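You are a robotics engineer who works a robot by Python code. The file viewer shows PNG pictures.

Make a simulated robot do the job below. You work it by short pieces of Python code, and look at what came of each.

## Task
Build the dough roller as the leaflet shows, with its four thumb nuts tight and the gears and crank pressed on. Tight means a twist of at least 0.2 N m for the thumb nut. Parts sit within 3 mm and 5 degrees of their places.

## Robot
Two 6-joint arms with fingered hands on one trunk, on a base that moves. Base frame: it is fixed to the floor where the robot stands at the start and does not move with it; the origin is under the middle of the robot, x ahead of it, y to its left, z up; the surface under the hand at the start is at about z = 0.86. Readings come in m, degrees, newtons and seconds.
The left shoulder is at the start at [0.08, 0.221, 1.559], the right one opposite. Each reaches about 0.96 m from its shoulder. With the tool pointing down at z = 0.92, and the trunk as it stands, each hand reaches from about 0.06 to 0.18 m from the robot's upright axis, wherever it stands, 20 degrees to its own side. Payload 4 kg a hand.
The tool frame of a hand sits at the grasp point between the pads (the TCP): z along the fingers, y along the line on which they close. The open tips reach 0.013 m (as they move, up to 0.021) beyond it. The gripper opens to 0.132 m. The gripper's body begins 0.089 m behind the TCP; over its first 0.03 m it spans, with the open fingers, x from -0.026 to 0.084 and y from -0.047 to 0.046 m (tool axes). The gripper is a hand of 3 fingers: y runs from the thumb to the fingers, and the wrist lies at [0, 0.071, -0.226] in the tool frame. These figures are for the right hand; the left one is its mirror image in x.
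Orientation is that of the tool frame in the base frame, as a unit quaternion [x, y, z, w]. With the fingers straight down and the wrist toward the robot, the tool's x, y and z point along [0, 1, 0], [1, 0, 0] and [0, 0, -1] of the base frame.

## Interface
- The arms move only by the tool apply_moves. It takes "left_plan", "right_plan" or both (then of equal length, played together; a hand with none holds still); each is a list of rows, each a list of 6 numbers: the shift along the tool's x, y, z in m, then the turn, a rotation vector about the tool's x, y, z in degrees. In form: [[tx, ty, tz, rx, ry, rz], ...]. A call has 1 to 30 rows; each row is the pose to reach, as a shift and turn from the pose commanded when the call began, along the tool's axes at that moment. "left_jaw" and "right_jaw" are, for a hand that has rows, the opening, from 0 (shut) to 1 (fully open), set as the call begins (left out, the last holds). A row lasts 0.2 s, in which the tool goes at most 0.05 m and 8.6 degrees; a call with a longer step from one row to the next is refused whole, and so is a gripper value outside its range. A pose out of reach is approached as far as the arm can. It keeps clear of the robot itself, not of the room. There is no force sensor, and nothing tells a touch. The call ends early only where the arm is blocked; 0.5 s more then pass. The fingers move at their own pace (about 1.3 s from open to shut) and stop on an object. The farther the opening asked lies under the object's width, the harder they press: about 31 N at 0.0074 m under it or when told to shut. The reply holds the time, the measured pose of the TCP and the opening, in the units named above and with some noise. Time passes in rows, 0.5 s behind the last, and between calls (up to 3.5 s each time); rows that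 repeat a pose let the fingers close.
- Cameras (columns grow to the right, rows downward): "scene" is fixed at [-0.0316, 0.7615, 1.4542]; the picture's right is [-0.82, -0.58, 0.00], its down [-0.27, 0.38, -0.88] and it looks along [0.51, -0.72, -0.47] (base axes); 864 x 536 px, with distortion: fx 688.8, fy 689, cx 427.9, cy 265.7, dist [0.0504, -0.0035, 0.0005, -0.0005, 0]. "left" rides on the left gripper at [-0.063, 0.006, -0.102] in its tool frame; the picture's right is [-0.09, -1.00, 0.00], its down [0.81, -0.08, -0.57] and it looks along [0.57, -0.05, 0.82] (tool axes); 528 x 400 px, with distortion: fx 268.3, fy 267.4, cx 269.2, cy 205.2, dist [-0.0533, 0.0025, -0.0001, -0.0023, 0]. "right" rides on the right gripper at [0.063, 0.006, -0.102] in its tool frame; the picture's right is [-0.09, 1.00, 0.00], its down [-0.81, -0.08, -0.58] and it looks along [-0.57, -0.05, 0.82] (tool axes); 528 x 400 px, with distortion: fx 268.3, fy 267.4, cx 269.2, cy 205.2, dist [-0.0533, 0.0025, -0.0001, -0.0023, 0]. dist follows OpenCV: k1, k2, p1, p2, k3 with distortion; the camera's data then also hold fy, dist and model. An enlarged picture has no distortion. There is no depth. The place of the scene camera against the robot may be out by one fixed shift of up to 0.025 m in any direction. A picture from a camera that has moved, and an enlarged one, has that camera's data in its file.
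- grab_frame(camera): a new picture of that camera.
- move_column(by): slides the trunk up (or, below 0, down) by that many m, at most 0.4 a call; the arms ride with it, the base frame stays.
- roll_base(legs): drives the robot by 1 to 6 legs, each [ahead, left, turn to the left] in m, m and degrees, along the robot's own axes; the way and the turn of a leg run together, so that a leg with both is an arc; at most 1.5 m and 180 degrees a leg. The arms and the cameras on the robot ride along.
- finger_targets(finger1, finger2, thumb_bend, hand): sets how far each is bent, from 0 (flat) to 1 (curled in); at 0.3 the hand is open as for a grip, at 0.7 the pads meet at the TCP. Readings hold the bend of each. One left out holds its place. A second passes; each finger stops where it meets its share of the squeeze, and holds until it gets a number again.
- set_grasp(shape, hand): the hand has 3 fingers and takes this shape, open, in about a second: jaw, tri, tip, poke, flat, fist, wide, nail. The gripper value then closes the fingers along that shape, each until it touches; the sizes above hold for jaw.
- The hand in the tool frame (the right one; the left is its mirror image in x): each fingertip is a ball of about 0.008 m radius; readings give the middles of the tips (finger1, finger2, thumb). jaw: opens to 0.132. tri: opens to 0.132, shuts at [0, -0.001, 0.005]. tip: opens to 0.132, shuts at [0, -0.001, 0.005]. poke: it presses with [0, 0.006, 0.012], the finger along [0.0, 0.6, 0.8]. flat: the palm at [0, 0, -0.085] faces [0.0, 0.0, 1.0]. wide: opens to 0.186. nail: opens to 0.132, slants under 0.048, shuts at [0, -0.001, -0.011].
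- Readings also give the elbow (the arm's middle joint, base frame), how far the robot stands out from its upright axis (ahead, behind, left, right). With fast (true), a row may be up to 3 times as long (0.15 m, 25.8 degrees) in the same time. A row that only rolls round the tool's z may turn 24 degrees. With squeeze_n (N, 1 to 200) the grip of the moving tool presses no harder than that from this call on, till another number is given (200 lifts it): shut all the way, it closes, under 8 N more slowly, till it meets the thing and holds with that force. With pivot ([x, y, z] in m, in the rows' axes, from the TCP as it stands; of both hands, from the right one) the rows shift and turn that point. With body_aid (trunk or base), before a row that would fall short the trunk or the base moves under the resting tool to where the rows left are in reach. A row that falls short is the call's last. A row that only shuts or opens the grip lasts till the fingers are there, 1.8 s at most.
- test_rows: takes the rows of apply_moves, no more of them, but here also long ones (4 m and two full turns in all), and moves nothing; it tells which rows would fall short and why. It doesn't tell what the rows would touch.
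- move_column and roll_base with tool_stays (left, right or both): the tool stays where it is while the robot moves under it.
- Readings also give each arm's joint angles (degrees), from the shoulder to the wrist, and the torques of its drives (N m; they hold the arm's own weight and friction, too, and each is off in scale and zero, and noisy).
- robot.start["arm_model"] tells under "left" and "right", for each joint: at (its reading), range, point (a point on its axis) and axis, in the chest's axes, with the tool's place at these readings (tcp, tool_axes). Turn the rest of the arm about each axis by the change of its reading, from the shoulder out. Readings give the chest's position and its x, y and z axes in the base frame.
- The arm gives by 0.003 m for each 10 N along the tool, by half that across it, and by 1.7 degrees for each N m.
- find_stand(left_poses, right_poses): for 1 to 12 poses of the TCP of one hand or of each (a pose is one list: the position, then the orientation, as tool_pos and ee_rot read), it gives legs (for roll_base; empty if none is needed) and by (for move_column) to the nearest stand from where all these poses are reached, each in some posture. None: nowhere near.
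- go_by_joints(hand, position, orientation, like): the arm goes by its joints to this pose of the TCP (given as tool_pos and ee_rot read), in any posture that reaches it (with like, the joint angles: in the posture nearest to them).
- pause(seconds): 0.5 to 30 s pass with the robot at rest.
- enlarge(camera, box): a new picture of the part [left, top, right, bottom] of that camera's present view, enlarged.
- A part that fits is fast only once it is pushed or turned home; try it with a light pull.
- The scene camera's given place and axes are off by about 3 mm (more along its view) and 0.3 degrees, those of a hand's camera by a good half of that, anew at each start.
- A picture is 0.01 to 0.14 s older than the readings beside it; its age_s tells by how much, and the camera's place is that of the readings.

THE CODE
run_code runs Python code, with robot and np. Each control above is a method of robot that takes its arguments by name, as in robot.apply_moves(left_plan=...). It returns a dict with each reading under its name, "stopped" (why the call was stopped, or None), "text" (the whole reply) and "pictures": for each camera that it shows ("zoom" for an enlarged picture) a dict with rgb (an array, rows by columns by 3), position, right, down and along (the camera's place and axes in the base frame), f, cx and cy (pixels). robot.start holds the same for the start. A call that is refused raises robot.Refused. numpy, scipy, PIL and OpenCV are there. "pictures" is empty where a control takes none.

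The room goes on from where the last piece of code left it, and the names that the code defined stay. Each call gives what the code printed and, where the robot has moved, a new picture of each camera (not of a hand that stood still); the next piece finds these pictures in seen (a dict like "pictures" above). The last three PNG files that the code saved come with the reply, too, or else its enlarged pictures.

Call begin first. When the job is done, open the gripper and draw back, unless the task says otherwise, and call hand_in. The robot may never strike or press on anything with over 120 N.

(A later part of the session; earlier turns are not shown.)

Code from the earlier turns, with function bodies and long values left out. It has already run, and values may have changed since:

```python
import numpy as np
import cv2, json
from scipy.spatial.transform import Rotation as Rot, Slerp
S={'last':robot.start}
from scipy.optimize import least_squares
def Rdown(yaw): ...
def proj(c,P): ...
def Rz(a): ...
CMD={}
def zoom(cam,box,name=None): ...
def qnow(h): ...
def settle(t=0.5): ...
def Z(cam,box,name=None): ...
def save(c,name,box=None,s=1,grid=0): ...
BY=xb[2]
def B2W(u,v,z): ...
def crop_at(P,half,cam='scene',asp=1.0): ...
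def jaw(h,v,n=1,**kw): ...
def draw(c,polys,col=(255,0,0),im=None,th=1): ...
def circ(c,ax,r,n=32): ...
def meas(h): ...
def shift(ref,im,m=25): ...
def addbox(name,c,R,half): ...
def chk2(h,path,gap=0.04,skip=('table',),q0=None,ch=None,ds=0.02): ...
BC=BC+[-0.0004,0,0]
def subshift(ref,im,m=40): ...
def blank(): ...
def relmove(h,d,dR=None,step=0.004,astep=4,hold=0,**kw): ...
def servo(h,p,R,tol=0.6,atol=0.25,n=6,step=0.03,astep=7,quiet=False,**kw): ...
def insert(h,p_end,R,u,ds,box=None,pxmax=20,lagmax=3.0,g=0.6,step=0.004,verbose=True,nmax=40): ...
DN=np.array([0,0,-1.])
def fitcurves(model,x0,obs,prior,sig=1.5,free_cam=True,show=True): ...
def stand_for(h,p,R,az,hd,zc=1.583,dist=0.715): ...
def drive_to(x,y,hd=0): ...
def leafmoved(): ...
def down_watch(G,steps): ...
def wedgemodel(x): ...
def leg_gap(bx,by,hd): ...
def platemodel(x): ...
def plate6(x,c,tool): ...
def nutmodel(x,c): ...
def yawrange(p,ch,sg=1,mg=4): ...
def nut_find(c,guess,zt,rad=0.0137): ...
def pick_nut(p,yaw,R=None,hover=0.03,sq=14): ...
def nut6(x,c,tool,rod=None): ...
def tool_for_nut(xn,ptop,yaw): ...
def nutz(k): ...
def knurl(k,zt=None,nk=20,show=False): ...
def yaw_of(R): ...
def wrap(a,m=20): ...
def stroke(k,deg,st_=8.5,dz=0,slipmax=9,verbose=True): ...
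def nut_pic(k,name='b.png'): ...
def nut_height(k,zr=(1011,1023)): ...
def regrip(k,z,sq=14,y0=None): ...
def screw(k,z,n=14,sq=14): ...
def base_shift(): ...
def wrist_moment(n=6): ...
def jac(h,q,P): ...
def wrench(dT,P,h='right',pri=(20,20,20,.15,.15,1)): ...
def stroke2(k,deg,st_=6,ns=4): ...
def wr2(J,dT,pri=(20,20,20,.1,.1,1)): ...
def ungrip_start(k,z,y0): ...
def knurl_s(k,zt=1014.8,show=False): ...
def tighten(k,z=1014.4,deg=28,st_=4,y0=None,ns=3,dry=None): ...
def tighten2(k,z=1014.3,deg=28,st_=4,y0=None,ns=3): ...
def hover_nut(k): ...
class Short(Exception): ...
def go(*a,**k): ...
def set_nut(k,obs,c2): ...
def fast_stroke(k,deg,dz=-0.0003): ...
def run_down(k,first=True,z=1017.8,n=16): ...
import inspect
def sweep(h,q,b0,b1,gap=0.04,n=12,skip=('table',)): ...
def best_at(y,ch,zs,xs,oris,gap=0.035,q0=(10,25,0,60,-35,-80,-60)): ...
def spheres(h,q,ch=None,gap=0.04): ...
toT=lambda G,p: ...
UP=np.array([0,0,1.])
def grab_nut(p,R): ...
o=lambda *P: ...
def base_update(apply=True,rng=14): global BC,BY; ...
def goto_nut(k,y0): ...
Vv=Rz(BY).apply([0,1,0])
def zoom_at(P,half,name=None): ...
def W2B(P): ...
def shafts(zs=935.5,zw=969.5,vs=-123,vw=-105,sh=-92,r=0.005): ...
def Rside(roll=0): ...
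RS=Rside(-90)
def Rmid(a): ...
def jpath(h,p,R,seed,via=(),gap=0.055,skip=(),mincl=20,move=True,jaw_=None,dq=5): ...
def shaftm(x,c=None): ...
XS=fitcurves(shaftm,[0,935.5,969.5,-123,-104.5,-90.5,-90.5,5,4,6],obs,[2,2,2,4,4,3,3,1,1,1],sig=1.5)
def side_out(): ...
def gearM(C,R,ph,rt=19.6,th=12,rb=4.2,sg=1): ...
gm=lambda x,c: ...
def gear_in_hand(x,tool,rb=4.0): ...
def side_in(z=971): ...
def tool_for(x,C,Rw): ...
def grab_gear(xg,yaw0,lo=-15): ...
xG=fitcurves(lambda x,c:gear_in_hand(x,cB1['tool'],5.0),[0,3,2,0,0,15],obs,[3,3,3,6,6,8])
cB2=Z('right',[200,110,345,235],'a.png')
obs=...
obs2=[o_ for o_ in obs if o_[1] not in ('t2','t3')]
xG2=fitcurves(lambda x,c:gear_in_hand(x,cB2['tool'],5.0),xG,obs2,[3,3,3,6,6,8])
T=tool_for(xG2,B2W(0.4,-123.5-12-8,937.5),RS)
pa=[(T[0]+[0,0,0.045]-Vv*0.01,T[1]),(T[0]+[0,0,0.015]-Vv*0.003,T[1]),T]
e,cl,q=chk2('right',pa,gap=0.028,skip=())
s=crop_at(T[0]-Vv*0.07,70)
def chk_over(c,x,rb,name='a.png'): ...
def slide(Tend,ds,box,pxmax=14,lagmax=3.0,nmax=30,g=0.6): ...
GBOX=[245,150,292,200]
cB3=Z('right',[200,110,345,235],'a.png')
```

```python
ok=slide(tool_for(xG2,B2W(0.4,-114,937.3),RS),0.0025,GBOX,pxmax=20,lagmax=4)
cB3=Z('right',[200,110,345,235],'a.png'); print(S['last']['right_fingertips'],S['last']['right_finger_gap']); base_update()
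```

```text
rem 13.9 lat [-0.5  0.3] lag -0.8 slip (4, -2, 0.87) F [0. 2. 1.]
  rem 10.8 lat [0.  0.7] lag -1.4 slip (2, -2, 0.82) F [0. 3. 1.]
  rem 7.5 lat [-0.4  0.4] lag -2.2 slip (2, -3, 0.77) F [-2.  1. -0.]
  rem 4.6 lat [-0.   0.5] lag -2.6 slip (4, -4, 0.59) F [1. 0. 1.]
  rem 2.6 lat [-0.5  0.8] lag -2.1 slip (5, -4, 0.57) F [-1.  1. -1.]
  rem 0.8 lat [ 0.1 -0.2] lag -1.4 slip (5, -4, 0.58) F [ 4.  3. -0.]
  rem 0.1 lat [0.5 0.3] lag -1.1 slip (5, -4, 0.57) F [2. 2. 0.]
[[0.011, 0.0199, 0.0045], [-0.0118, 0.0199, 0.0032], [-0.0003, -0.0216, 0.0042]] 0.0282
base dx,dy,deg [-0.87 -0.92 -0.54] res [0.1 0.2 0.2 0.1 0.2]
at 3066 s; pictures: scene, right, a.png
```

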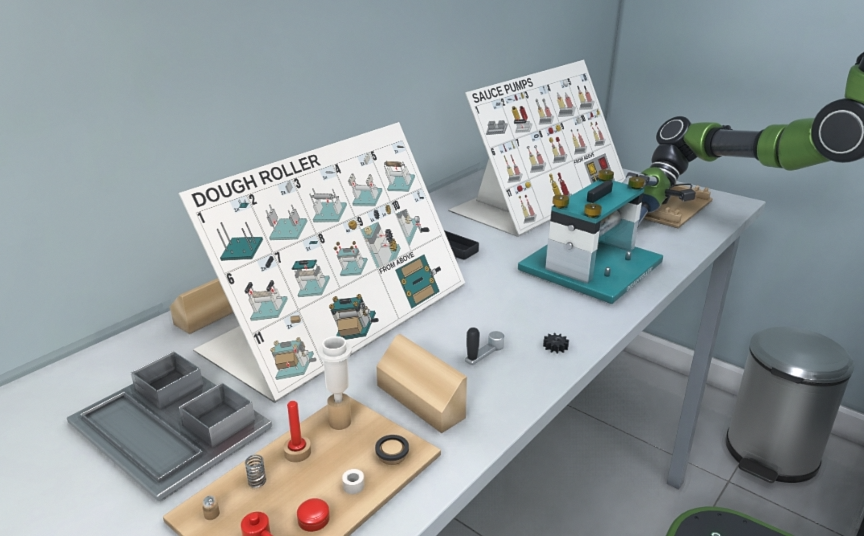

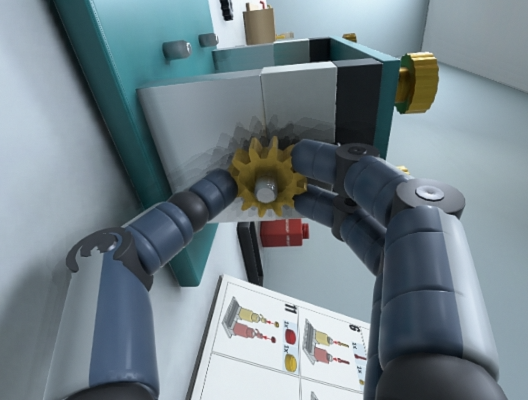

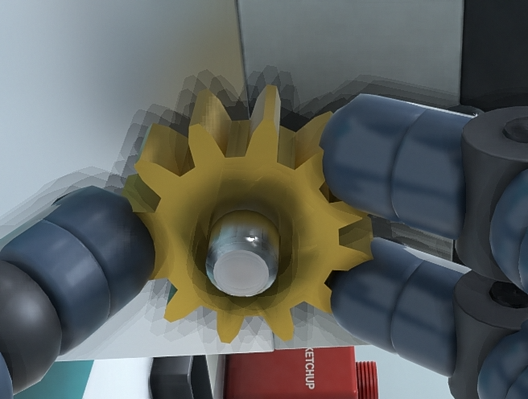

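```python
RL=Rdown(180+BY); QL=[-38,3,0,112,-21,-81,-150]
print(S['last']['left_shape'],S['last']['left_finger_gap'])
ok=jpath('left',B2W(0,10,1085),RL,QL,via=[[5,55,0,115,-10,-95,-90],[-25,15,0,125,-20,-90,-140]],gap=0.05,jaw_=0.35,mincl=25)
print(meas('left')[0],qnow('left'),meas('right')[0])
s=crop_at(B2W(0,0,1020),80); save(draw(s,[np.array([B2W(u,v,1018) for u,v in ((-7,-35),(7,-35),(7,35),(-7,35),(-7,-35))])]),'a.png')
```

```text
jaw 0.1319
q1 [ -37.    7.    0.  120.  -20.  -92. -155.] margin 13 clear (54, 'asm', 'tip') range [ 0.37 -0.31  1.09] [0.65 0.09 2.01] 31
[ 0.3729 -0.3081  1.085 ] [ -37.2    7.2    0.   120.2  -20.   -91.7 -154.9] [ 0.3634 -0.4328  0.9367]
at 3078 s; pictures: scene, left, a.png
```

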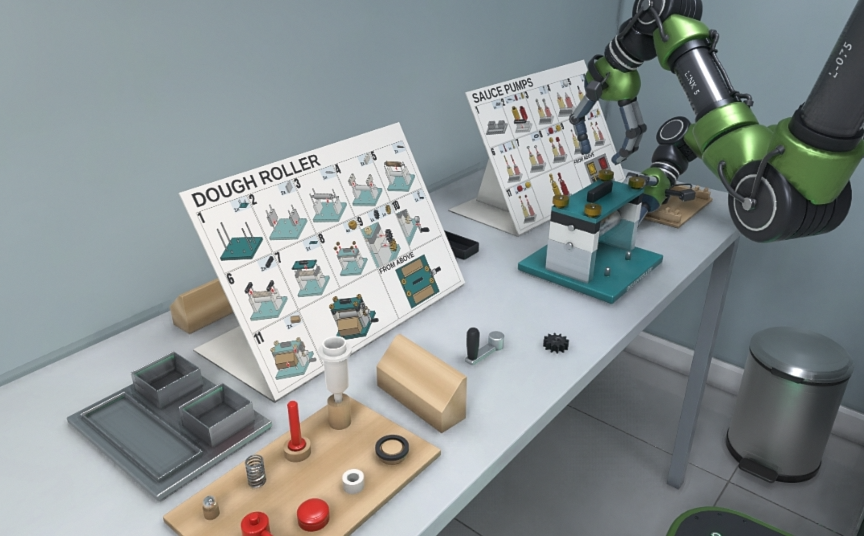

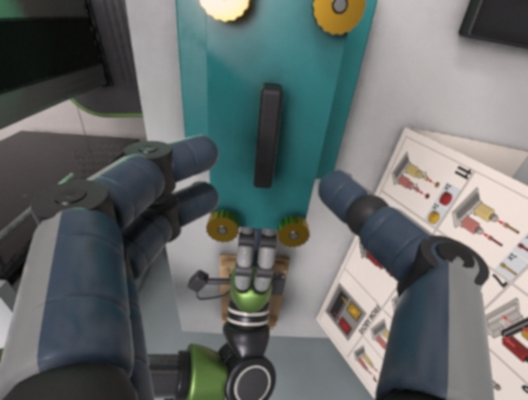

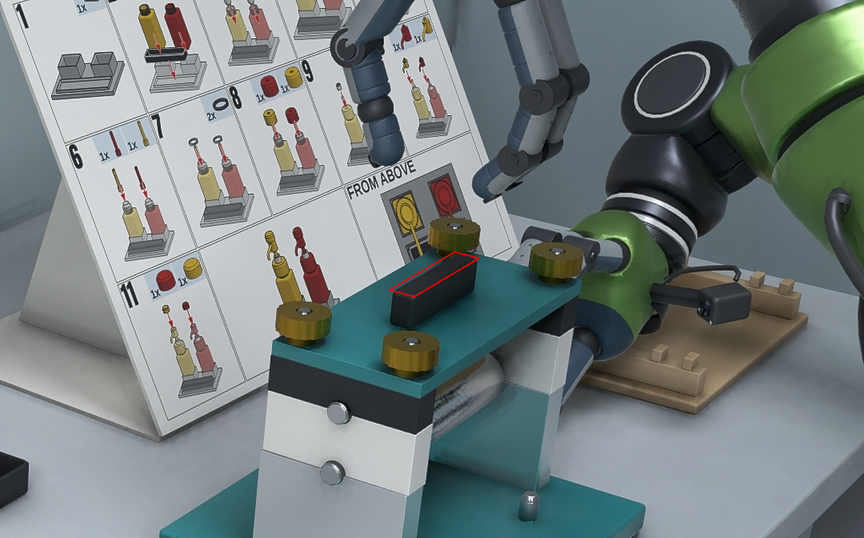

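```python
pL=B2W(0,0,1014)+RL.apply([0,0.0005,0])
servo('left',pL+[0,0,0.025],RL,n=3,jaw=0.28)
insert('left',pL,RL,DN,0.005,verbose=False,lagmax=4)
def tipsW(h):
    p,R=meas(h); return [p+R.apply(t) for t in S['last'][h+'_fingertips']]
s=crop_at(B2W(0,0,1015),45); save(draw(s,[circ(t,s['along'],0.008) for t in tipsW('left')]),'a.png'); print([W2B(t) for t in tipsW('left')])
```

```text
left at [ 0.371  -0.3162  1.0391] off [-0.8 -0.9  0.1] 0.25 n 3 gap 0.0369 q [-38.2, 4.5, 0.0, 115.2, -20.7, -85.0, -151.5]
[array([ -26.3,    9.5, 1008.7]), array([ -26.3,  -14.2, 1007.9]), array([  26.6,   -3.4, 1010. ])]
at 3085 s; pictures: scene, right, left, a.png
```

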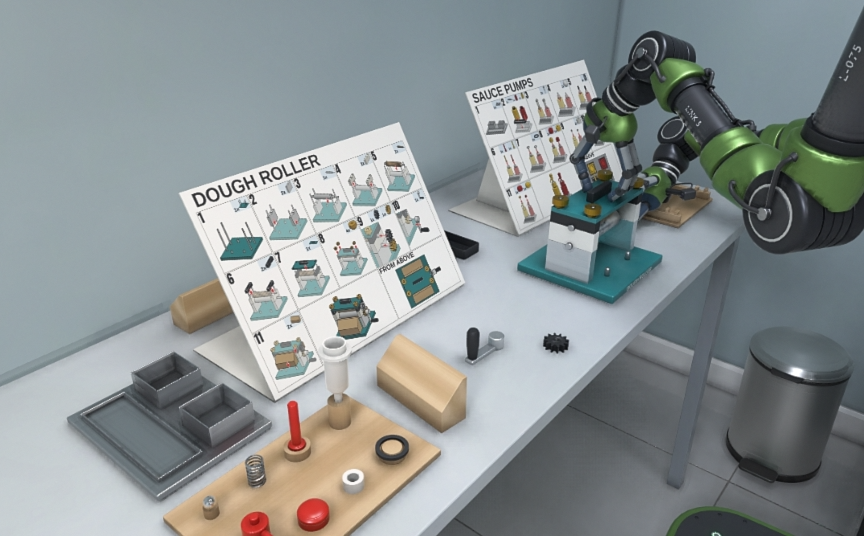

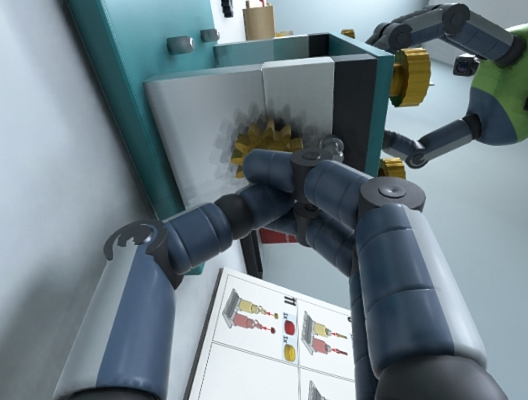

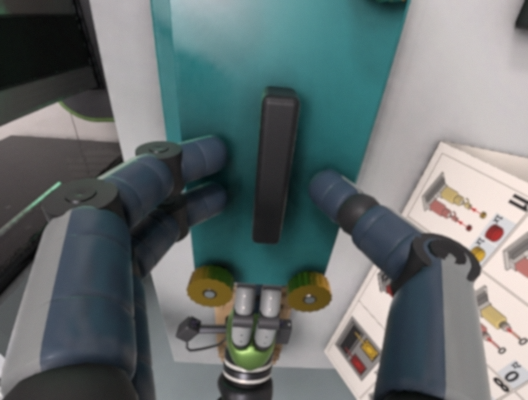

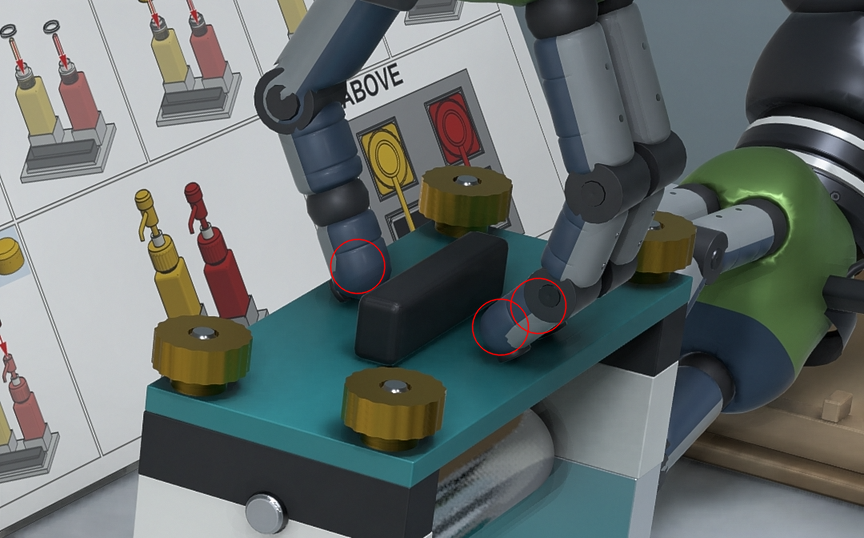

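```python
print(S['last']['right_fingertips'],S['last']['right_finger_gap'],W2B(meas('right')[0]))
jaw('right',0.42); settle(); print(S['last']['right_fingertips'],W2B(meas('right')[0])); base_update()
cB4=Z('right',[200,100,345,225],'a.png')
```

```text
[[0.0121, 0.0026, -0.0017], [-0.0127, 0.0031, -0.0022], [0.0001, -0.0003, -0.0043]] 0.0169 [   3.4 -124.1  934.5]
[[0.0114, 0.0363, 0.004], [-0.0114, 0.0367, 0.0053], [0.0, -0.0372, 0.004]] [   3.5 -117.7  936.5]
base dx,dy,deg [-0.02  0.69  0.04] res [0.1 0.1 0.3 0.3 0.2]
at 3087 s; pictures: scene, right, a.png
```

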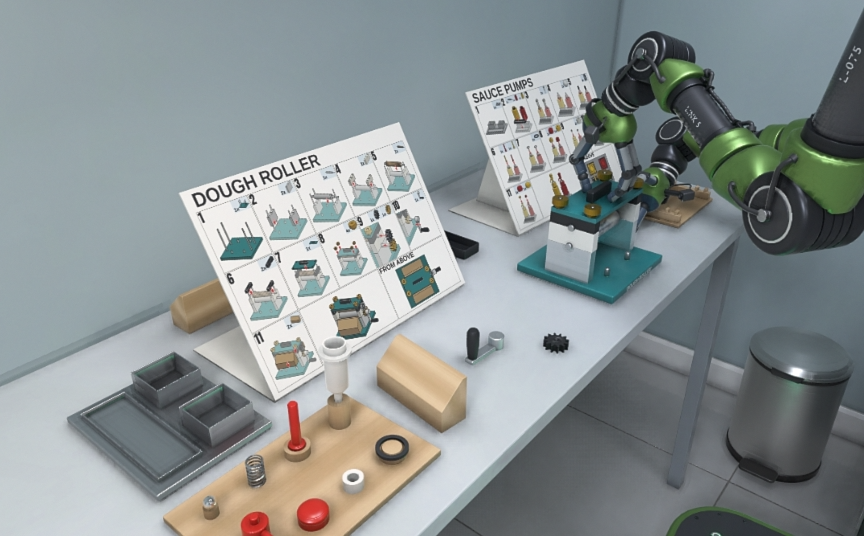

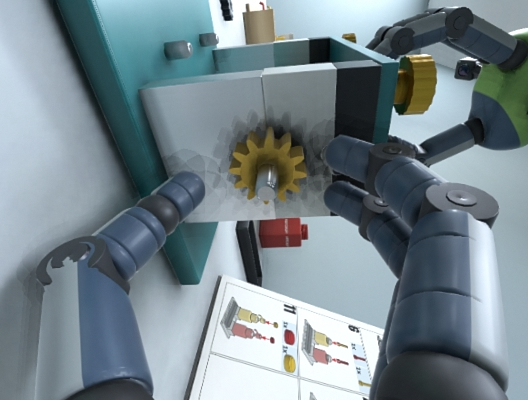

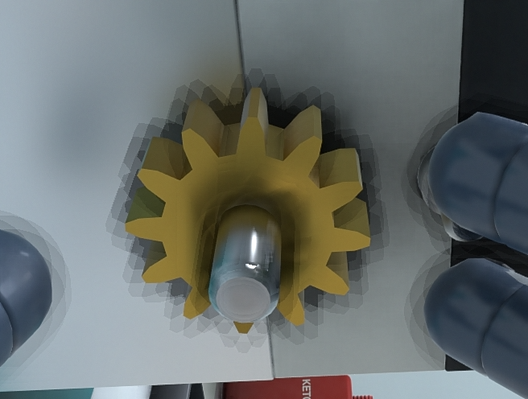

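```python
Uv=Rz(BY).apply([1,0,0]); Vv=Rz(BY).apply([0,1,0]); RS=Rside(-90); RL=Rdown(180+BY)
def gear_on(x,z0,rb):
    """x: u, v of outer face, dz, phase, v of shaft tip"""
    M=gearM(B2W(x[0],x[1],z0+x[2]),RS,x[3],18.92,12,rb); M['tip']=[B2W(x[0],x[4],z0+x[2])[None]]; return M
tips=[(253,120),(314,131),(361,178),(369,242),(346,293),(300,325),(243,332),(190,317),(146,280),(126,226),(140,172),(188,128)]
obs=[(cB4,'t%d'%k,p) for k,p in enumerate(tips)]+[(cB4,'b0',(256,88)),(cB4,'b1',(313,105)),(cB4,'b2',(356,150)),(cB4,'b11',(196,100)),(cB4,'b10',(152,138)),(cB4,'tip',(242,299))]
xo=fitcurves(lambda x,c:gear_on(x,937.5,5),[0.4,-105,0,5,-123.5],obs,[0.4,8,1.5,15,3]); print('protrusion',xo[1]-xo[4])
pL=B2W(0,0,1014)+RL.apply([0,0.0005,0]); servo('left',pL,RL,n=2)
print('left gap',jaw('left',0,squeeze_n=200)); settle(); print([W2B(t) for t in tipsW('left')]); base_update()
s=crop_at(B2W(0,89,950),30); save(s,'b.png')
```

```text
fit [   0.53 -104.12   -0.09    7.27 -122.45] 
 sd [0.31 0.57 0.44 0.19 0.63] rms px 2.0 max 5.7 [[-0.2, -0.0, 0.0]]
protrusion 18.324362305341452
left at [ 0.3723 -0.3145  1.0165] off [-0.3 -0.8  2.5] 0.6 n 2 gap 0.0372 q [-38.3, 2.9, 0.0, 112.7, -21.6, -81.1, -149.2]
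left gap 0.0004
[array([  17.5,   11. , 1029.6]), array([  16.6,  -13.2, 1029.8]), array([ -10.1,   -1. , 1035. ])]
base dx,dy,deg [-0.06  0.76  0.04] res [0.  0.2 0.3 0.3 0.2]
at 3091 s; pictures: scene, left, b.png
```

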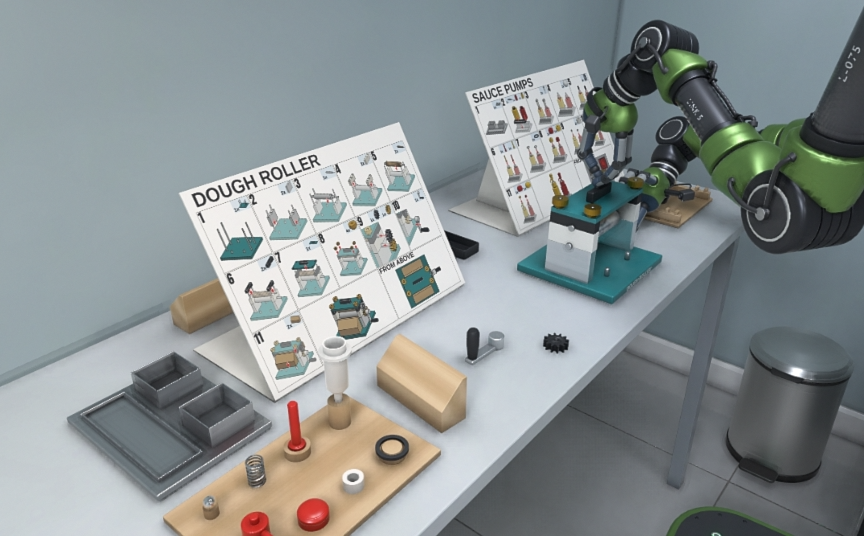

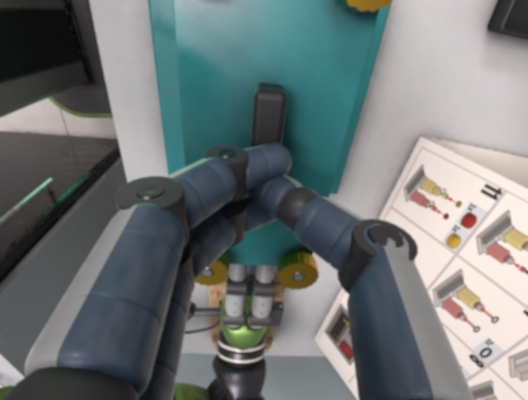

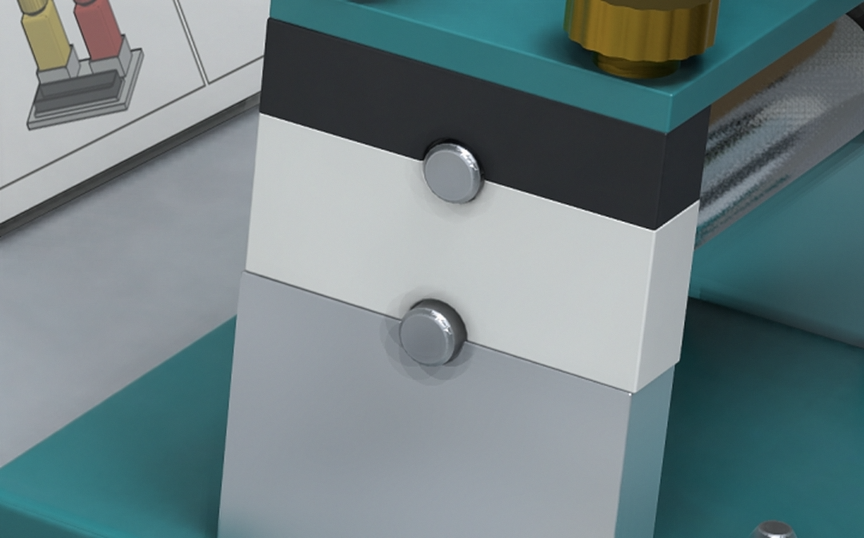

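```python
print(W2B(meas('left')[0]),S['last']['left_fingertips'],S['last']['left_joint torques'])
CMD['left']=meas('left'); relmove('left',[0,0,0.012],step=0.006); jaw('left',0.3); settle()
print(W2B(meas('left')[0]),S['last']['left_fingertips'],S['last']['left_joint torques']); base_update()
blank()
```

```text
[   5.9   -1.4 1026.4] [[-0.0123, -0.0117, -0.0031], [0.0119, -0.0107, -0.0032], [-0.0004, 0.0159, -0.0088]] [0.63, 9.76, 1.83, 8.45, -0.58, 0.15, 0.01]
[  -0.2   -0.9 1040.5] [[-0.0129, 0.0284, 0.0049], [0.0117, 0.0281, 0.0059], [0.0004, -0.0291, 0.0038]] [0.22, 10.19, 1.84, 8.42, -0.55, 0.16, 0.04]
base dx,dy,deg [-0.06  0.76  0.04] res [0.  0.2 0.3 0.3 0.2]
at 3095 s; pictures: scene, left, z.png
```

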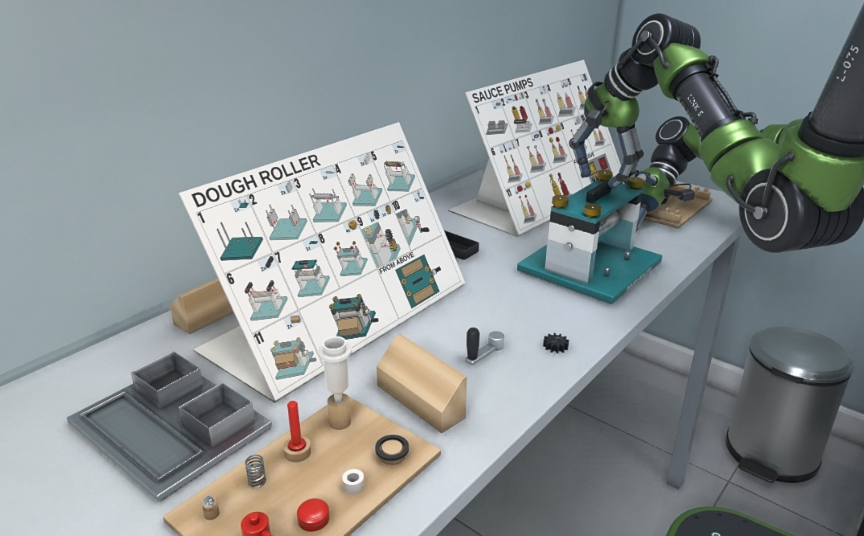

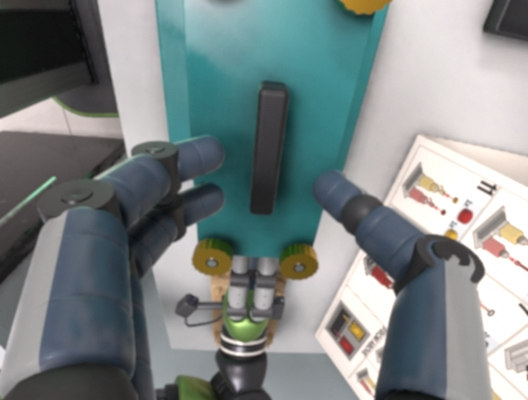

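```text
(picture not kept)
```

```python
def left_grip():
    pL=B2W(0,0,1012.3)+RL.apply([0,0.0005,0])
    servo('left',pL+[0,0,0.02],RL,n=2,jaw=0.22)
    insert('left',pL+[0,0,0.004],RL,DN,0.005,verbose=False,lagmax=4); insert('left',pL,RL,DN,0.002,verbose=True,lagmax=2.5)
    print('left gap',jaw('left',0,squeeze_n=15)); settle(); print(W2B(meas('left')[0]),[W2B(t) for t in tipsW('left')],S['last']['left_finger_gap']); base_update()
left_grip()
s=crop_at(B2W(0,0,1015),45); save(s,'a.png')
```

```text
left at [ 0.3732 -0.3139  1.0324] off [ 0.6 -0.2  0.1] 0.39 n 2 gap 0.0286 q [-37.8, 4.2, 0.0, 114.3, -20.8, -84.0, -150.7]
  rem 1.2 lat [ 0.7 -0.8  0. ] lag -0.5 slip (0, 0) [9.59, 8.12]
  rem 1.1 lat [ 0.2 -0.5  0. ] lag 0.9 slip (0, 0) [8.0, 7.12]
  rem 0.9 lat [ 0.6 -0.4  0. ] lag 2.1 slip (0, 0) [6.62, 5.5]
  rem 2.0 lat [-1.1 -0.   0. ] lag 4.4 slip (0, 0) [5.85, 4.85]
  guard stop
left gap 0.0166
[  -2.     1.1 1014.3] [array([ -13.7,   13. , 1008.8]), array([ -14.5,  -10.8, 1009.1]), array([  12.6,    1.1, 1009.8])] 0.0075
base dx,dy,deg [-0.03  0.68  0.04] res [0.1 0.2 0.3 0.3 0.2]
at 3103 s; pictures: scene, left, a.png
```

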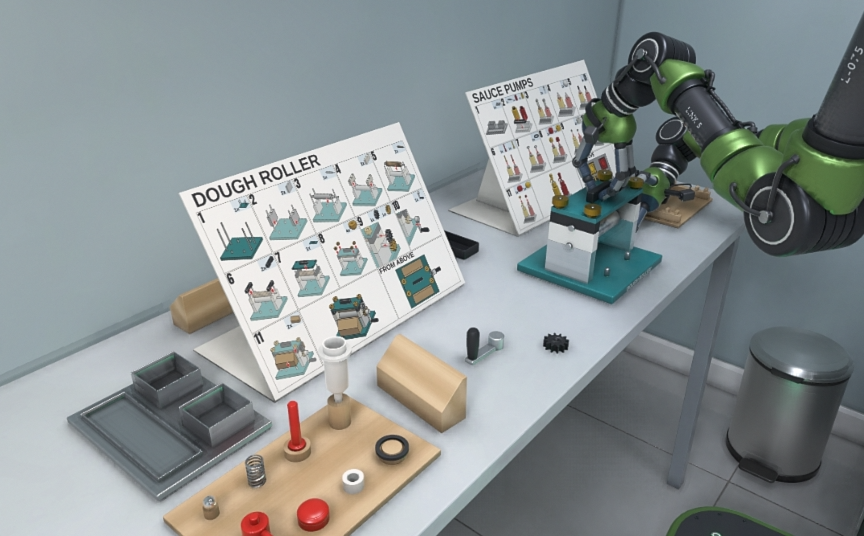

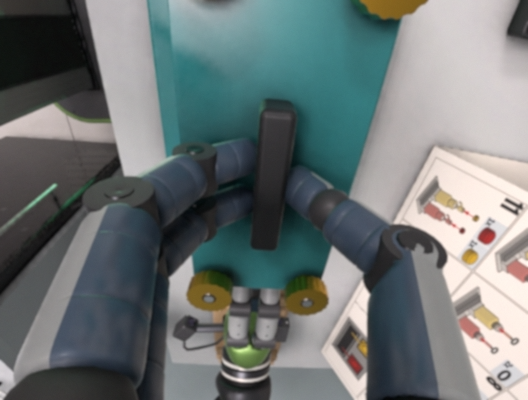

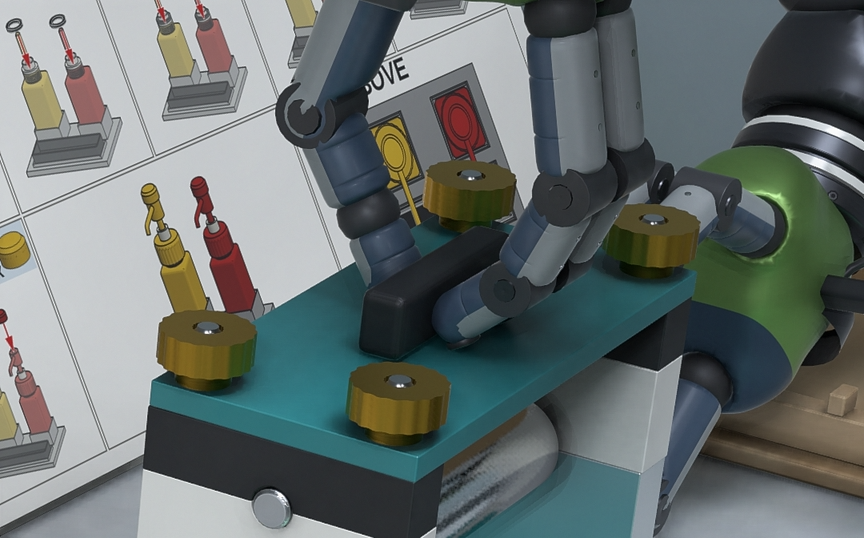

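```python
def push(C_uz,v_start,v_face,extra,R=None,ds=0.002,yc=0.0022,jv=0.042,box=None,Fmax=45):
    R=R or RS; tp=lambda v:B2W(C_uz[0],v,C_uz[1])-R.apply([0,yc,0.0135])
    servo('right',tp(v_start),R,n=3,step=0.008); jaw('right',jv,n=2); servo('right',tp(v_start),R,n=2); print(S['last']['right_fingertips'])
    T0=wrist_moment(2); p0=meas('right')[0]; tot=0; hist=[]
    for i in range(25):
        pm,Rm=meas('right'); rem=(tp(v_face)-pm)@Vv; e=(tp(v_face)-pm)-Vv*rem; d=0.004 if rem>0.005 else ds; tot+=d
        relmove('right',Vv*d+(0.6*e if rem>0.001 else 0),Rot.from_rotvec((R*Rm.inv()).as_rotvec()*(0.4 if rem>0.001 else 0)),step=0.004)
        pm,Rm=CMD['right']; lag=(tot-(pm-p0)@Vv)*1000; F=Rz(-BY).apply(wr2(jac('right',qnow('right'),pm),wrist_moment(1)-T0)[:3]); bs=base_update(False) if False else None
        print('  past %.1f lag %.1f F %s tips z %s left v %.1f'%((pm-tp(v_face))@Vv*1000,lag,F.round(0),[round(t[2]*1000,1) for t in S['last']['right_fingertips']],W2B(meas('left')[0])[1]))
        if lag>extra or abs(F[1])>Fmax: break
    return lag
lag=push((0.4,937.4),-111,-104,7)
base_update(); cP=Z('right',[200,100,345,225],'a.png')
```

```text
!! ['stopped in row 1 (left hand): the arm was blocked; the commanded pose is now the measured one'] stopped in row 1 (left hand): the arm was blocked; the commanded pose is now the measured one
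right p [ 0.3603 -0.4388  0.9353] x [-0.997  0.081  0.001] y [0.001 0.001 1.   ] z [ 0.081  0.997 -0.001] gap 0.0562 q [23.3, 2.5, 0.0, 73.2, 46.5, -94.6, -112.8]
t 3104.7 stopped stopped in row 1 (left hand): the arm was blocked; the commanded pose is now the measured one base [-0.0823, -0.2926, -0.2] chest [-0.0847, -0.2937, 1.5002]
Traceback (most recent call last):
  File "code217", line 3, in push
    servo('right',tp(v_start),R,n=3,step=0.008); jaw('right',jv,n=2); servo('right',tp(v_start),R,n=2); print(S['last']['right_fingertips'])
    ~~~~~^^^^^^^^^^^^^^^^^^^^^^^^^^^^^^^^^^^^^^
  File "code50", line 14, in servo
    if not relmove(h,e*g,Rot.from_rotvec(dR.as_rotvec()*(1 if a>0.5 else 0.7)),step=step,astep=astep,hold=1 if np.linalg.norm(e)>0.01 else 0,**kw): return False
           ~~~~~~~^^^^^^^^^^^^^^^^^^^^^^^^^^^^^^^^^^^^^^^^^^^^^^^^^^^^^^^^^^^^^^^^^^^^^^^^^^^^^^^^^^^^^^^^^^^^^^^^^^^^^^^^^^^^^^^^^^^^^^^^^^^^^^^^
  File "code50", line 6, in relmove
    ok=go(h,(p+np.array(d,float),R1),step=step,astep=astep,quiet=True,hold=hold,**kw)
  File "code121", line 5, in go
    if not _go(*a,**k): raise Short('move fell short')
                        ^^^^^^^^^^^^^^^^^^^^^^^^^^^^^^
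Short: move fell short
at 3105 s; pictures: scene, right, left
```

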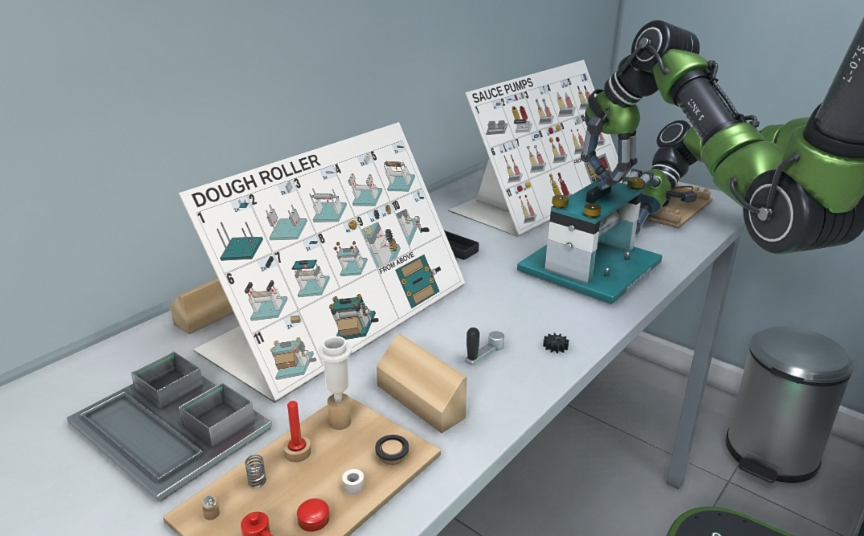

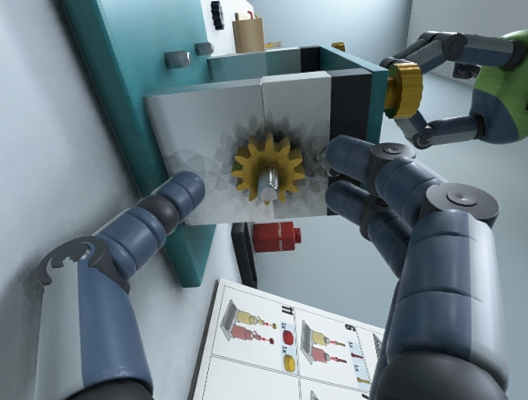

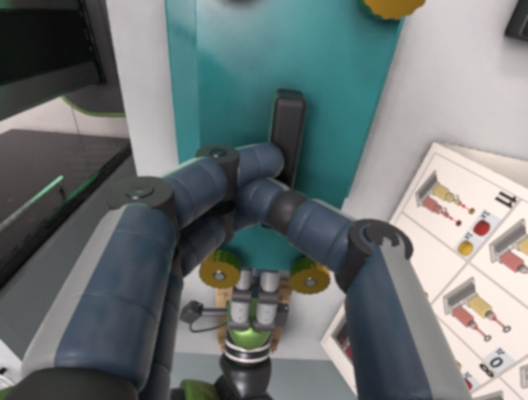

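```python
print(S['last']['text'][:1500])
print(W2B(meas('left')[0]),S['last']['left_fingertips'])
CMD['left']=meas('left'); relmove('left',[0,0,0.012],step=0.006); jaw('left',0.3); settle()
print(W2B(meas('left')[0]),S['last']['left_fingertips']); base_update()
s=crop_at(B2W(0,0,1012),35); save(draw(s,[np.array([B2W(u,v,z) for u,v in ((-7,-35),(7,-35),(7,35),(-7,35),(-7,-35))]) for z in (998,1018)]),'a.png')
```

```text
time_s: 3104.7
left_tool_pos: [0.3676, -0.3146, 1.0303]
left_ee_rot: [-0.68, 0.733, 0.0, -0.003]
left_finger_gap: 0.0
left_shape: jaw
left_bend: [0.72, 0.72, 0.78]
left_fingertips: [[-0.0122, 0.0022, 0.0031], [0.0119, 0.0039, 0.0029], [-0.0005, 0.0069, -0.0029]]
left_joint angles: [-37.9, 3.8, 0.0, 113.9, -20.7, -83.5, -150.2]
left_joint torques: [4.12, 13.57, 2.04, 5.49, -2.33, 4.2, -0.14]
left_elbow: [0.0473, -0.1105, 1.1276]
right_tool_pos: [0.3603, -0.4388, 0.9353]
right_ee_rot: [0.029, 0.707, 0.706, 0.028]
right_finger_gap: 0.0562
right_shape: jaw
right_bend: [0.53, 0.53, 0.53]
right_fingertips: [[0.0114, 0.0363, 0.004], [-0.0114, 0.0367, 0.0053], [0.0, -0.0372, 0.004]]
right_joint angles: [23.3, 2.5, 0.0, 73.2, 46.5, -94.6, -112.8]
right_joint torques: [1.45, 7.36, -0.86, 6.32, 0.75, -0.36, -0.19]
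right_elbow: [0.0495, -0.5347, 1.1286]
right joints allow a turn about the tool's z of: [40.0, -60.0]
trunk travel left (down, up): [-0.754, 0.086]
robot x, y, heading: [-0.0823, -0.2926, -0.2]
stands out: [0.499, 0.29, 0.321, 0.434]
chest position: [-0.0847, -0.2937, 1.5002]
chest axes: [[1.0, -0.0017, 0.0019], [0.0017, 1.0, 0.0004], [-0.0019, -0.0004, 1.0]]
stopped in row 1 (left hand): the arm was blocked; the commanded pose is now the measured one
[  -5.4   -1.3 1030.3] [[-0.0122, 0.0022, 0.0031], [0.0119, 0.0039, 0.0029], [-0.0005, 0.0069, -0.0029]]
[   2.9   -0.8 1037.8] [[-0.0119, 0.0257, 0.0051], [0.0121, 0.0288, 0.0047], [-0.0002, -0.0281, 0.0038]]
base dx,dy,deg [ 0.16  0.64 -0.  ] res [0.1 0.2 0.3 0.2 0.2]
at 3109 s; pictures: scene, right, left, a.png
```

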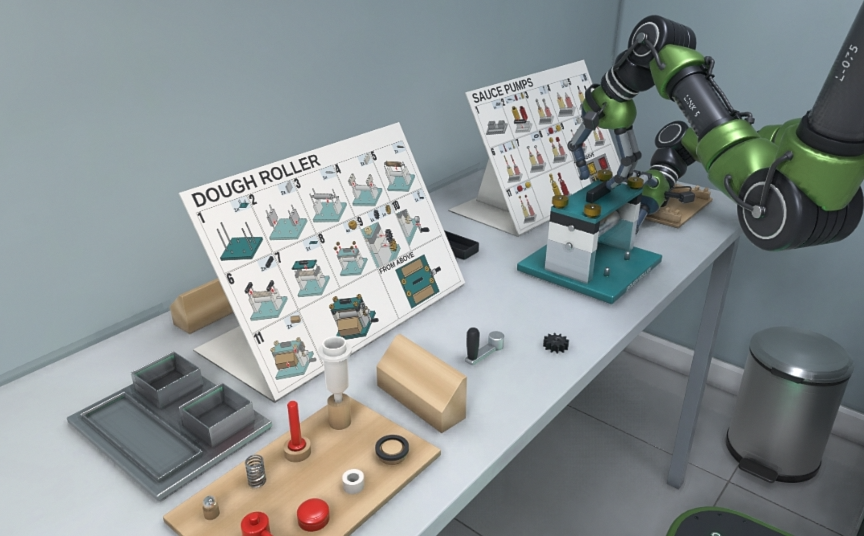

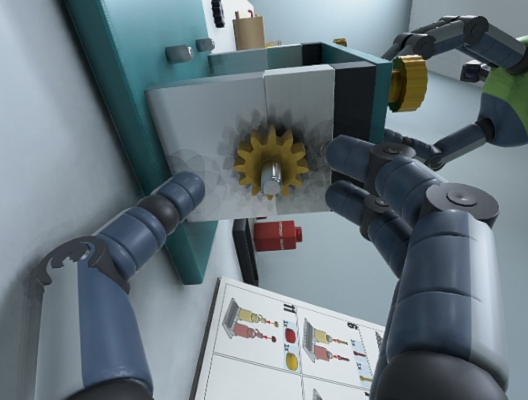

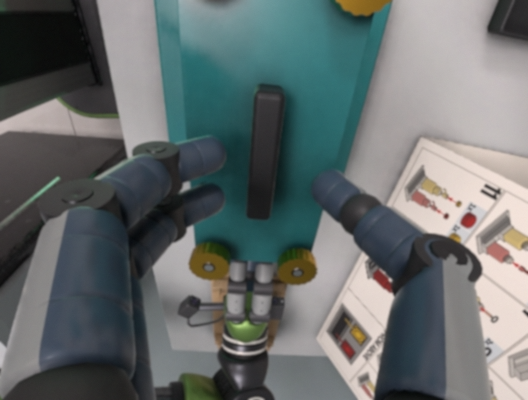

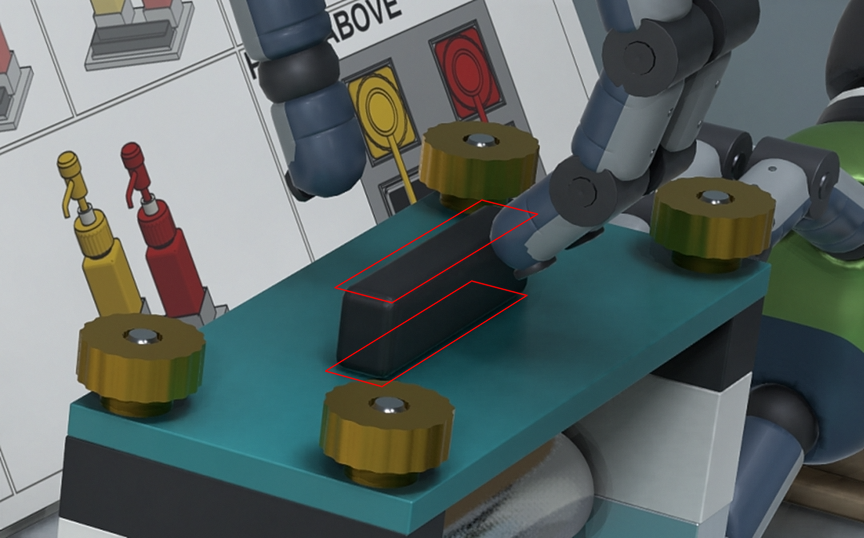

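```python
Uv=Rz(BY).apply([1,0,0]); Vv=Rz(BY).apply([0,1,0]); RS=Rside(-90); RSL=Rot.from_matrix(np.c_[Uv,UP,-Vv])
addbox('asm',B2W(0,0,947),Rz(BY),[0.044,0.094,0.071])
QSL=[15,3,0,78,46,-95,-105]
CMD['left']=meas('left'); go('left',(B2W(0,90,1085),RL),step=0.03,jaw=0.06)
ok=jpath('left',B2W(15,170,1010),RSL,QSL,via=[[-5,0,0,122,5,-100,-130]],gap=0.01,mincl=25)
if ok:
    e,cl,q=chk2('left',[(B2W(22,130,960),RSL),(B2W(22,103,955),RSL)],gap=0.008,skip=('asm',))
blank()
```

```text
left at [ 0.3805 -0.2211  1.0846] err mm [-0.1  3.  -0.4] deg [-0. -0. -0.] gap 0.0091 q [-24.9, 1.8, 0.0, 126.8, -13.0, -90.2, -164.2]
q1 [  20.   11.    0.   75.   47. -106. -109.] margin 9 clear (12, 'asm', 'tip') range [ 0.36 -0.22  1.01] [ 0.4  -0.15  1.08] 19
not moved
at 3111 s; pictures: scene, left, z.png
```

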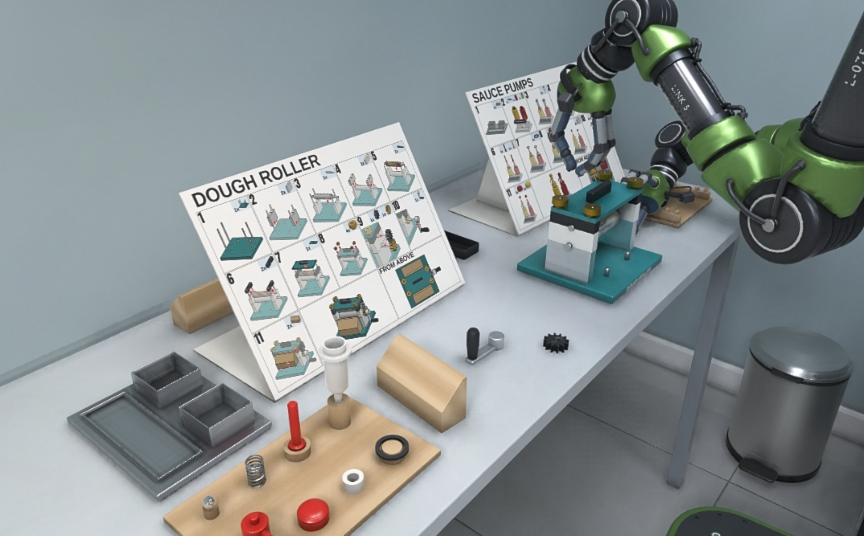

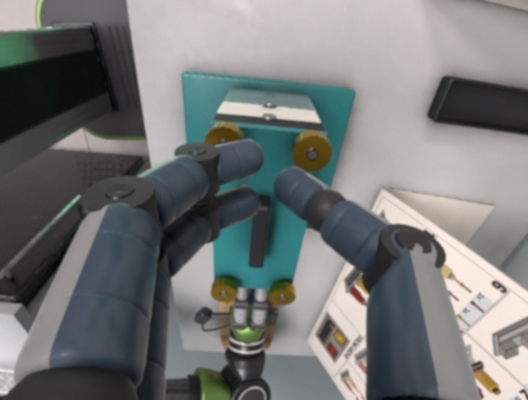

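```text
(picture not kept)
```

```python
ok=jpath('left',B2W(15,175,1010),RSL,QSL,via=[[-3,2,0,125,-10,-95,-155],[8,3,0,118,10,-103,-130]],gap=0.01,mincl=25)
if ok:
    pa=[(B2W(22,135,962),RSL),(B2W(22,108,955),RSL)]
    e,cl,q=chk2('left',pa,gap=0.008,skip=('asm',))
    if e<0.5 and cl>12: go('left',pa,step=0.02); servo('left',*pa[-1],n=2)
s=crop_at(B2W(0,100,950),70); save(s,'a.png')
```

```text
q1 [  20.   12.    0.   74.   46. -106. -110.] margin 9 clear (53, 'asm', 'tip') range [ 0.38 -0.2   1.01] [ 0.4  -0.09  1.08] 22
   [ 0.406 -0.181  0.962] q [  15.   12.    0.   65.   47.  -97. -112.] err 0.0 margin 11 clear (27, 'crank', 'palm')
   [ 0.404 -0.208  0.955] q [  12.   11.    0.   65.   47.  -94. -111.] err 0.0 margin 20 clear (32, 'crank', 'palm')
left at [ 0.4016 -0.2071  0.9575] err mm [-2.4  0.9  2.5] deg [-0.1 -0.1  0.4] gap 0.0087 q [12.2, 9.9, 0.0, 67.8, 47.5, -94.2, -110.1]
left at [ 0.4044 -0.2095  0.9547] off [ 0.4 -1.5 -0.3] 0.37 n 2 gap 0.0087 q [11.7, 10.7, 0.0, 66.3, 47.5, -93.9, -110.6]
at 3120 s; pictures: scene, right, left, a.png
```

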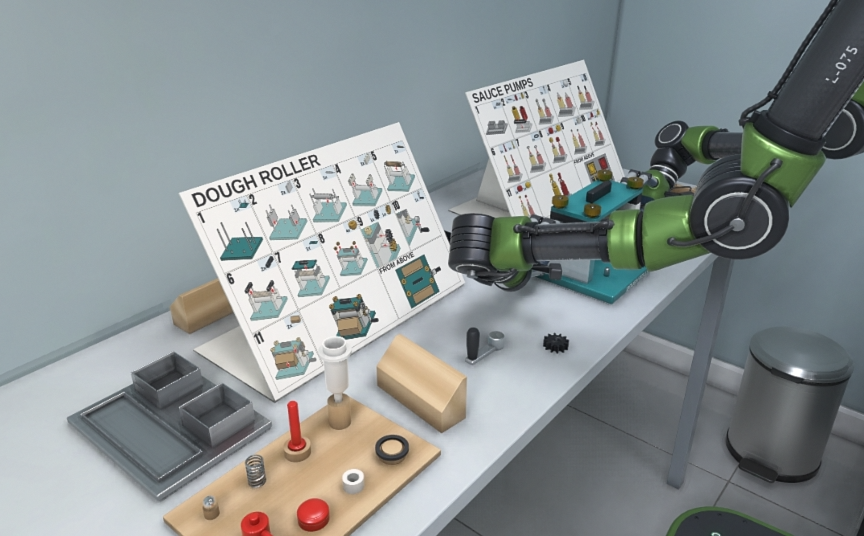

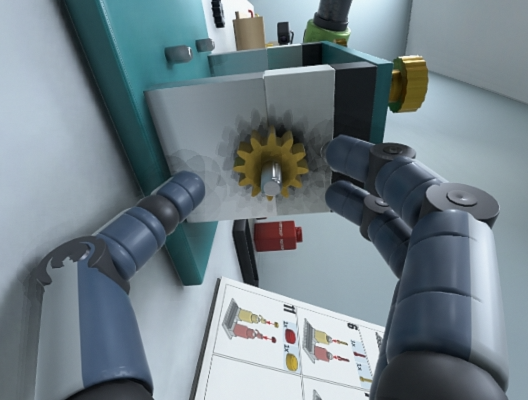

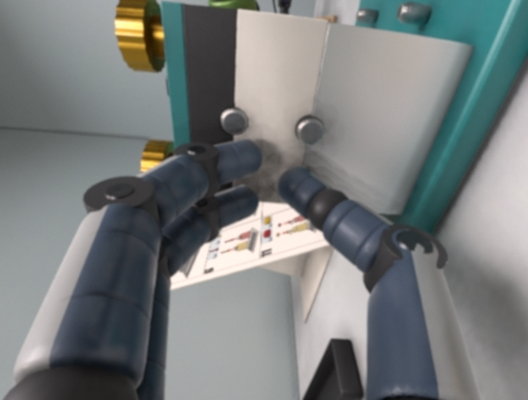

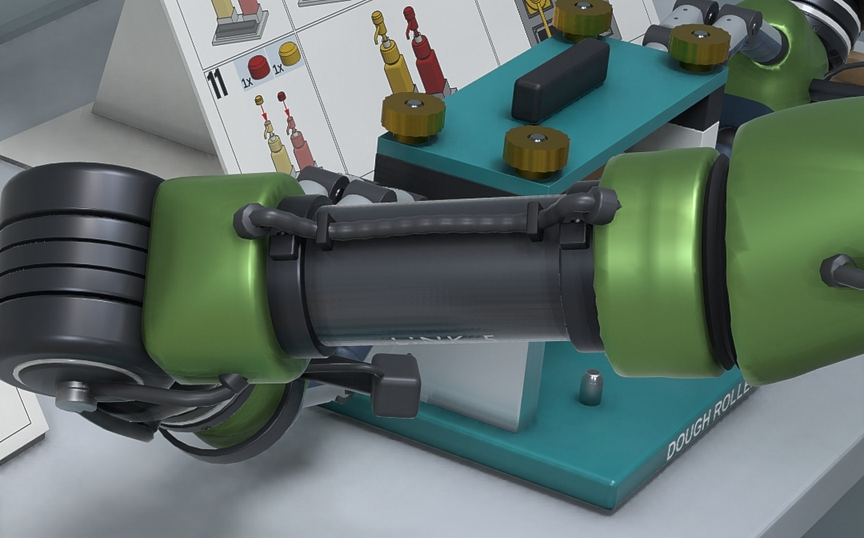

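```python
SZ2=Z('scene',[510,160,690,310]); BC1=BC.copy(); BY1=BY
def base2(apply=False,rng=16):
    global BC,BY,Uv,Vv,RS,RSL
    s=Z('scene',[510,160,690,310]); P0=[BC1+Rz(BY1).apply([u/1000,v/1000,0])+[0,0,z/1000] for u,v,z in ((-95,100,872),(-30,80,1010),(30,80,1010),(-30,-80,1010),(30,-80,1010),(0,25,1010))]; ob=[]
    for P in P0:
        x,y=proj(SZ2,P)[0].round().astype(int); h=40
        r=subshift(SZ2['rgb'][y-h:y+h,x-h:x+h],s['rgb'][y-h:y+h,x-h:x+h],rng); ob.append((P,np.array(r[0],float),r[1]))
    f=lambda x:np.concatenate([proj(SZ2,BC1+Rz(x[2]).apply(P-BC1)+[x[0]/1000,x[1]/1000,0])[0]-proj(SZ2,P)[0]-d for P,d,_ in ob])
    r=least_squares(f,[0,0,0],loss='cauchy',f_scale=0.4)
    if apply:
        BC=BC1+[r.x[0]/1000,r.x[1]/1000,0]; BY=BY1+r.x[2]; Uv=Rz(BY).apply([1,0,0]); Vv=Rz(BY).apply([0,1,0]); RS=Rside(-90); RSL=Rot.from_matrix(np.c_[Uv,UP,-Vv])
    return r.x.round(2),np.abs(r.fun).reshape(-1,2).max(1).round(1)
def left_touch(pre=0.0015):
    insert('left',B2W(22,103.2,955),RSL,-Vv,0.002,verbose=True,lagmax=2); relmove('left',-Vv*pre); print(W2B(meas('left')[0]),S['last']['left_joint torques'],base2())
left_touch()
exec(inspect.getsource(push).replace("bs=base_update(False) if False else None","bs=base2()[0]").replace("W2B(meas('left')[0])[1]))","W2B(meas('left')[0])[1]),bs)"))
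lag=push((0.4,937.4),-111,-104,6)
print(base2()); cP=Z('right',[200,100,345,225],'a.png')
```

```text
rem 2.1 lat [-0.9  0.1 -0.3] lag 0.8 slip (0, 0) [11.43, 8.03]
  rem 0.8 lat [ 0.8 -0.1 -1.1] lag 1.5 slip (0, 0) [11.89, 7.81]
  rem 0.3 lat [-0.2  0.  -1.5] lag 2.1 slip (0, 0) [10.7, 8.07]
  guard stop
[ 21.8 103.6 953.5] [-3.77, 10.43, 1.84, 8.09, 1.36, -0.65, 0.18] (array([ 0.05, -0.03,  0.02]), array([0.1, 0. , 0.1, 0.3, 0.1, 0. ]))
right at [ 0.3621 -0.4365  0.9344] off [-1.5  1.5 -0.8] 0.11 n 3 gap 0.0562 q [23.5, 2.3, 0.0, 73.3, 46.8, -94.5, -113.3]
right at [ 0.3641 -0.438   0.9363] off [ 0.6 -0.   1.1] 0.43 n 2 gap 0.0049 q [23.5, 2.6, 0.0, 73.0, 46.9, -94.9, -113.1]
[[0.012, 0.0104, 0.0046], [-0.0119, 0.0095, 0.0052], [-0.0003, -0.0116, 0.0034]]
  past -2.0 lag -0.8 F [-0.  1.  0.] tips z [5.2, 6.0, 3.4] left v 103.3 [ 0.03 -0.04  0.  ]
  past 0.0 lag -0.8 F [ 0.  2. -1.] tips z [5.2, 6.0, 3.4] left v 103.1 [ 0.03 -0.03  0.  ]
  past 0.5 lag 0.8 F [ 1.  7. -1.] tips z [5.2, 6.0, 3.4] left v 103.4 [ 0.02 -0.03 -0.  ]
  past -0.6 lag 3.9 F [-0.  8.  1.] tips z [5.2, 6.0, 3.4] left v 103.3 [ 0.01 -0.03 -0.  ]
  past 0.4 lag 4.8 F [-1. 10.  1.] tips z [5.1, 5.0, 3.4] left v 102.7 [ 0.02 -0.04 -0.  ]
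  past 0.2 lag 7.1 F [ 1. 14.  1.] tips z [5.1, 5.0, 3.4] left v 103.5 [ 0.01 -0.03 -0.01]
(array([ 0.01, -0.04, -0.01]), array([0. , 0.1, 0.1, 0.2, 0. , 0. ]))
at 3137 s; pictures: scene, right, left, a.png
```

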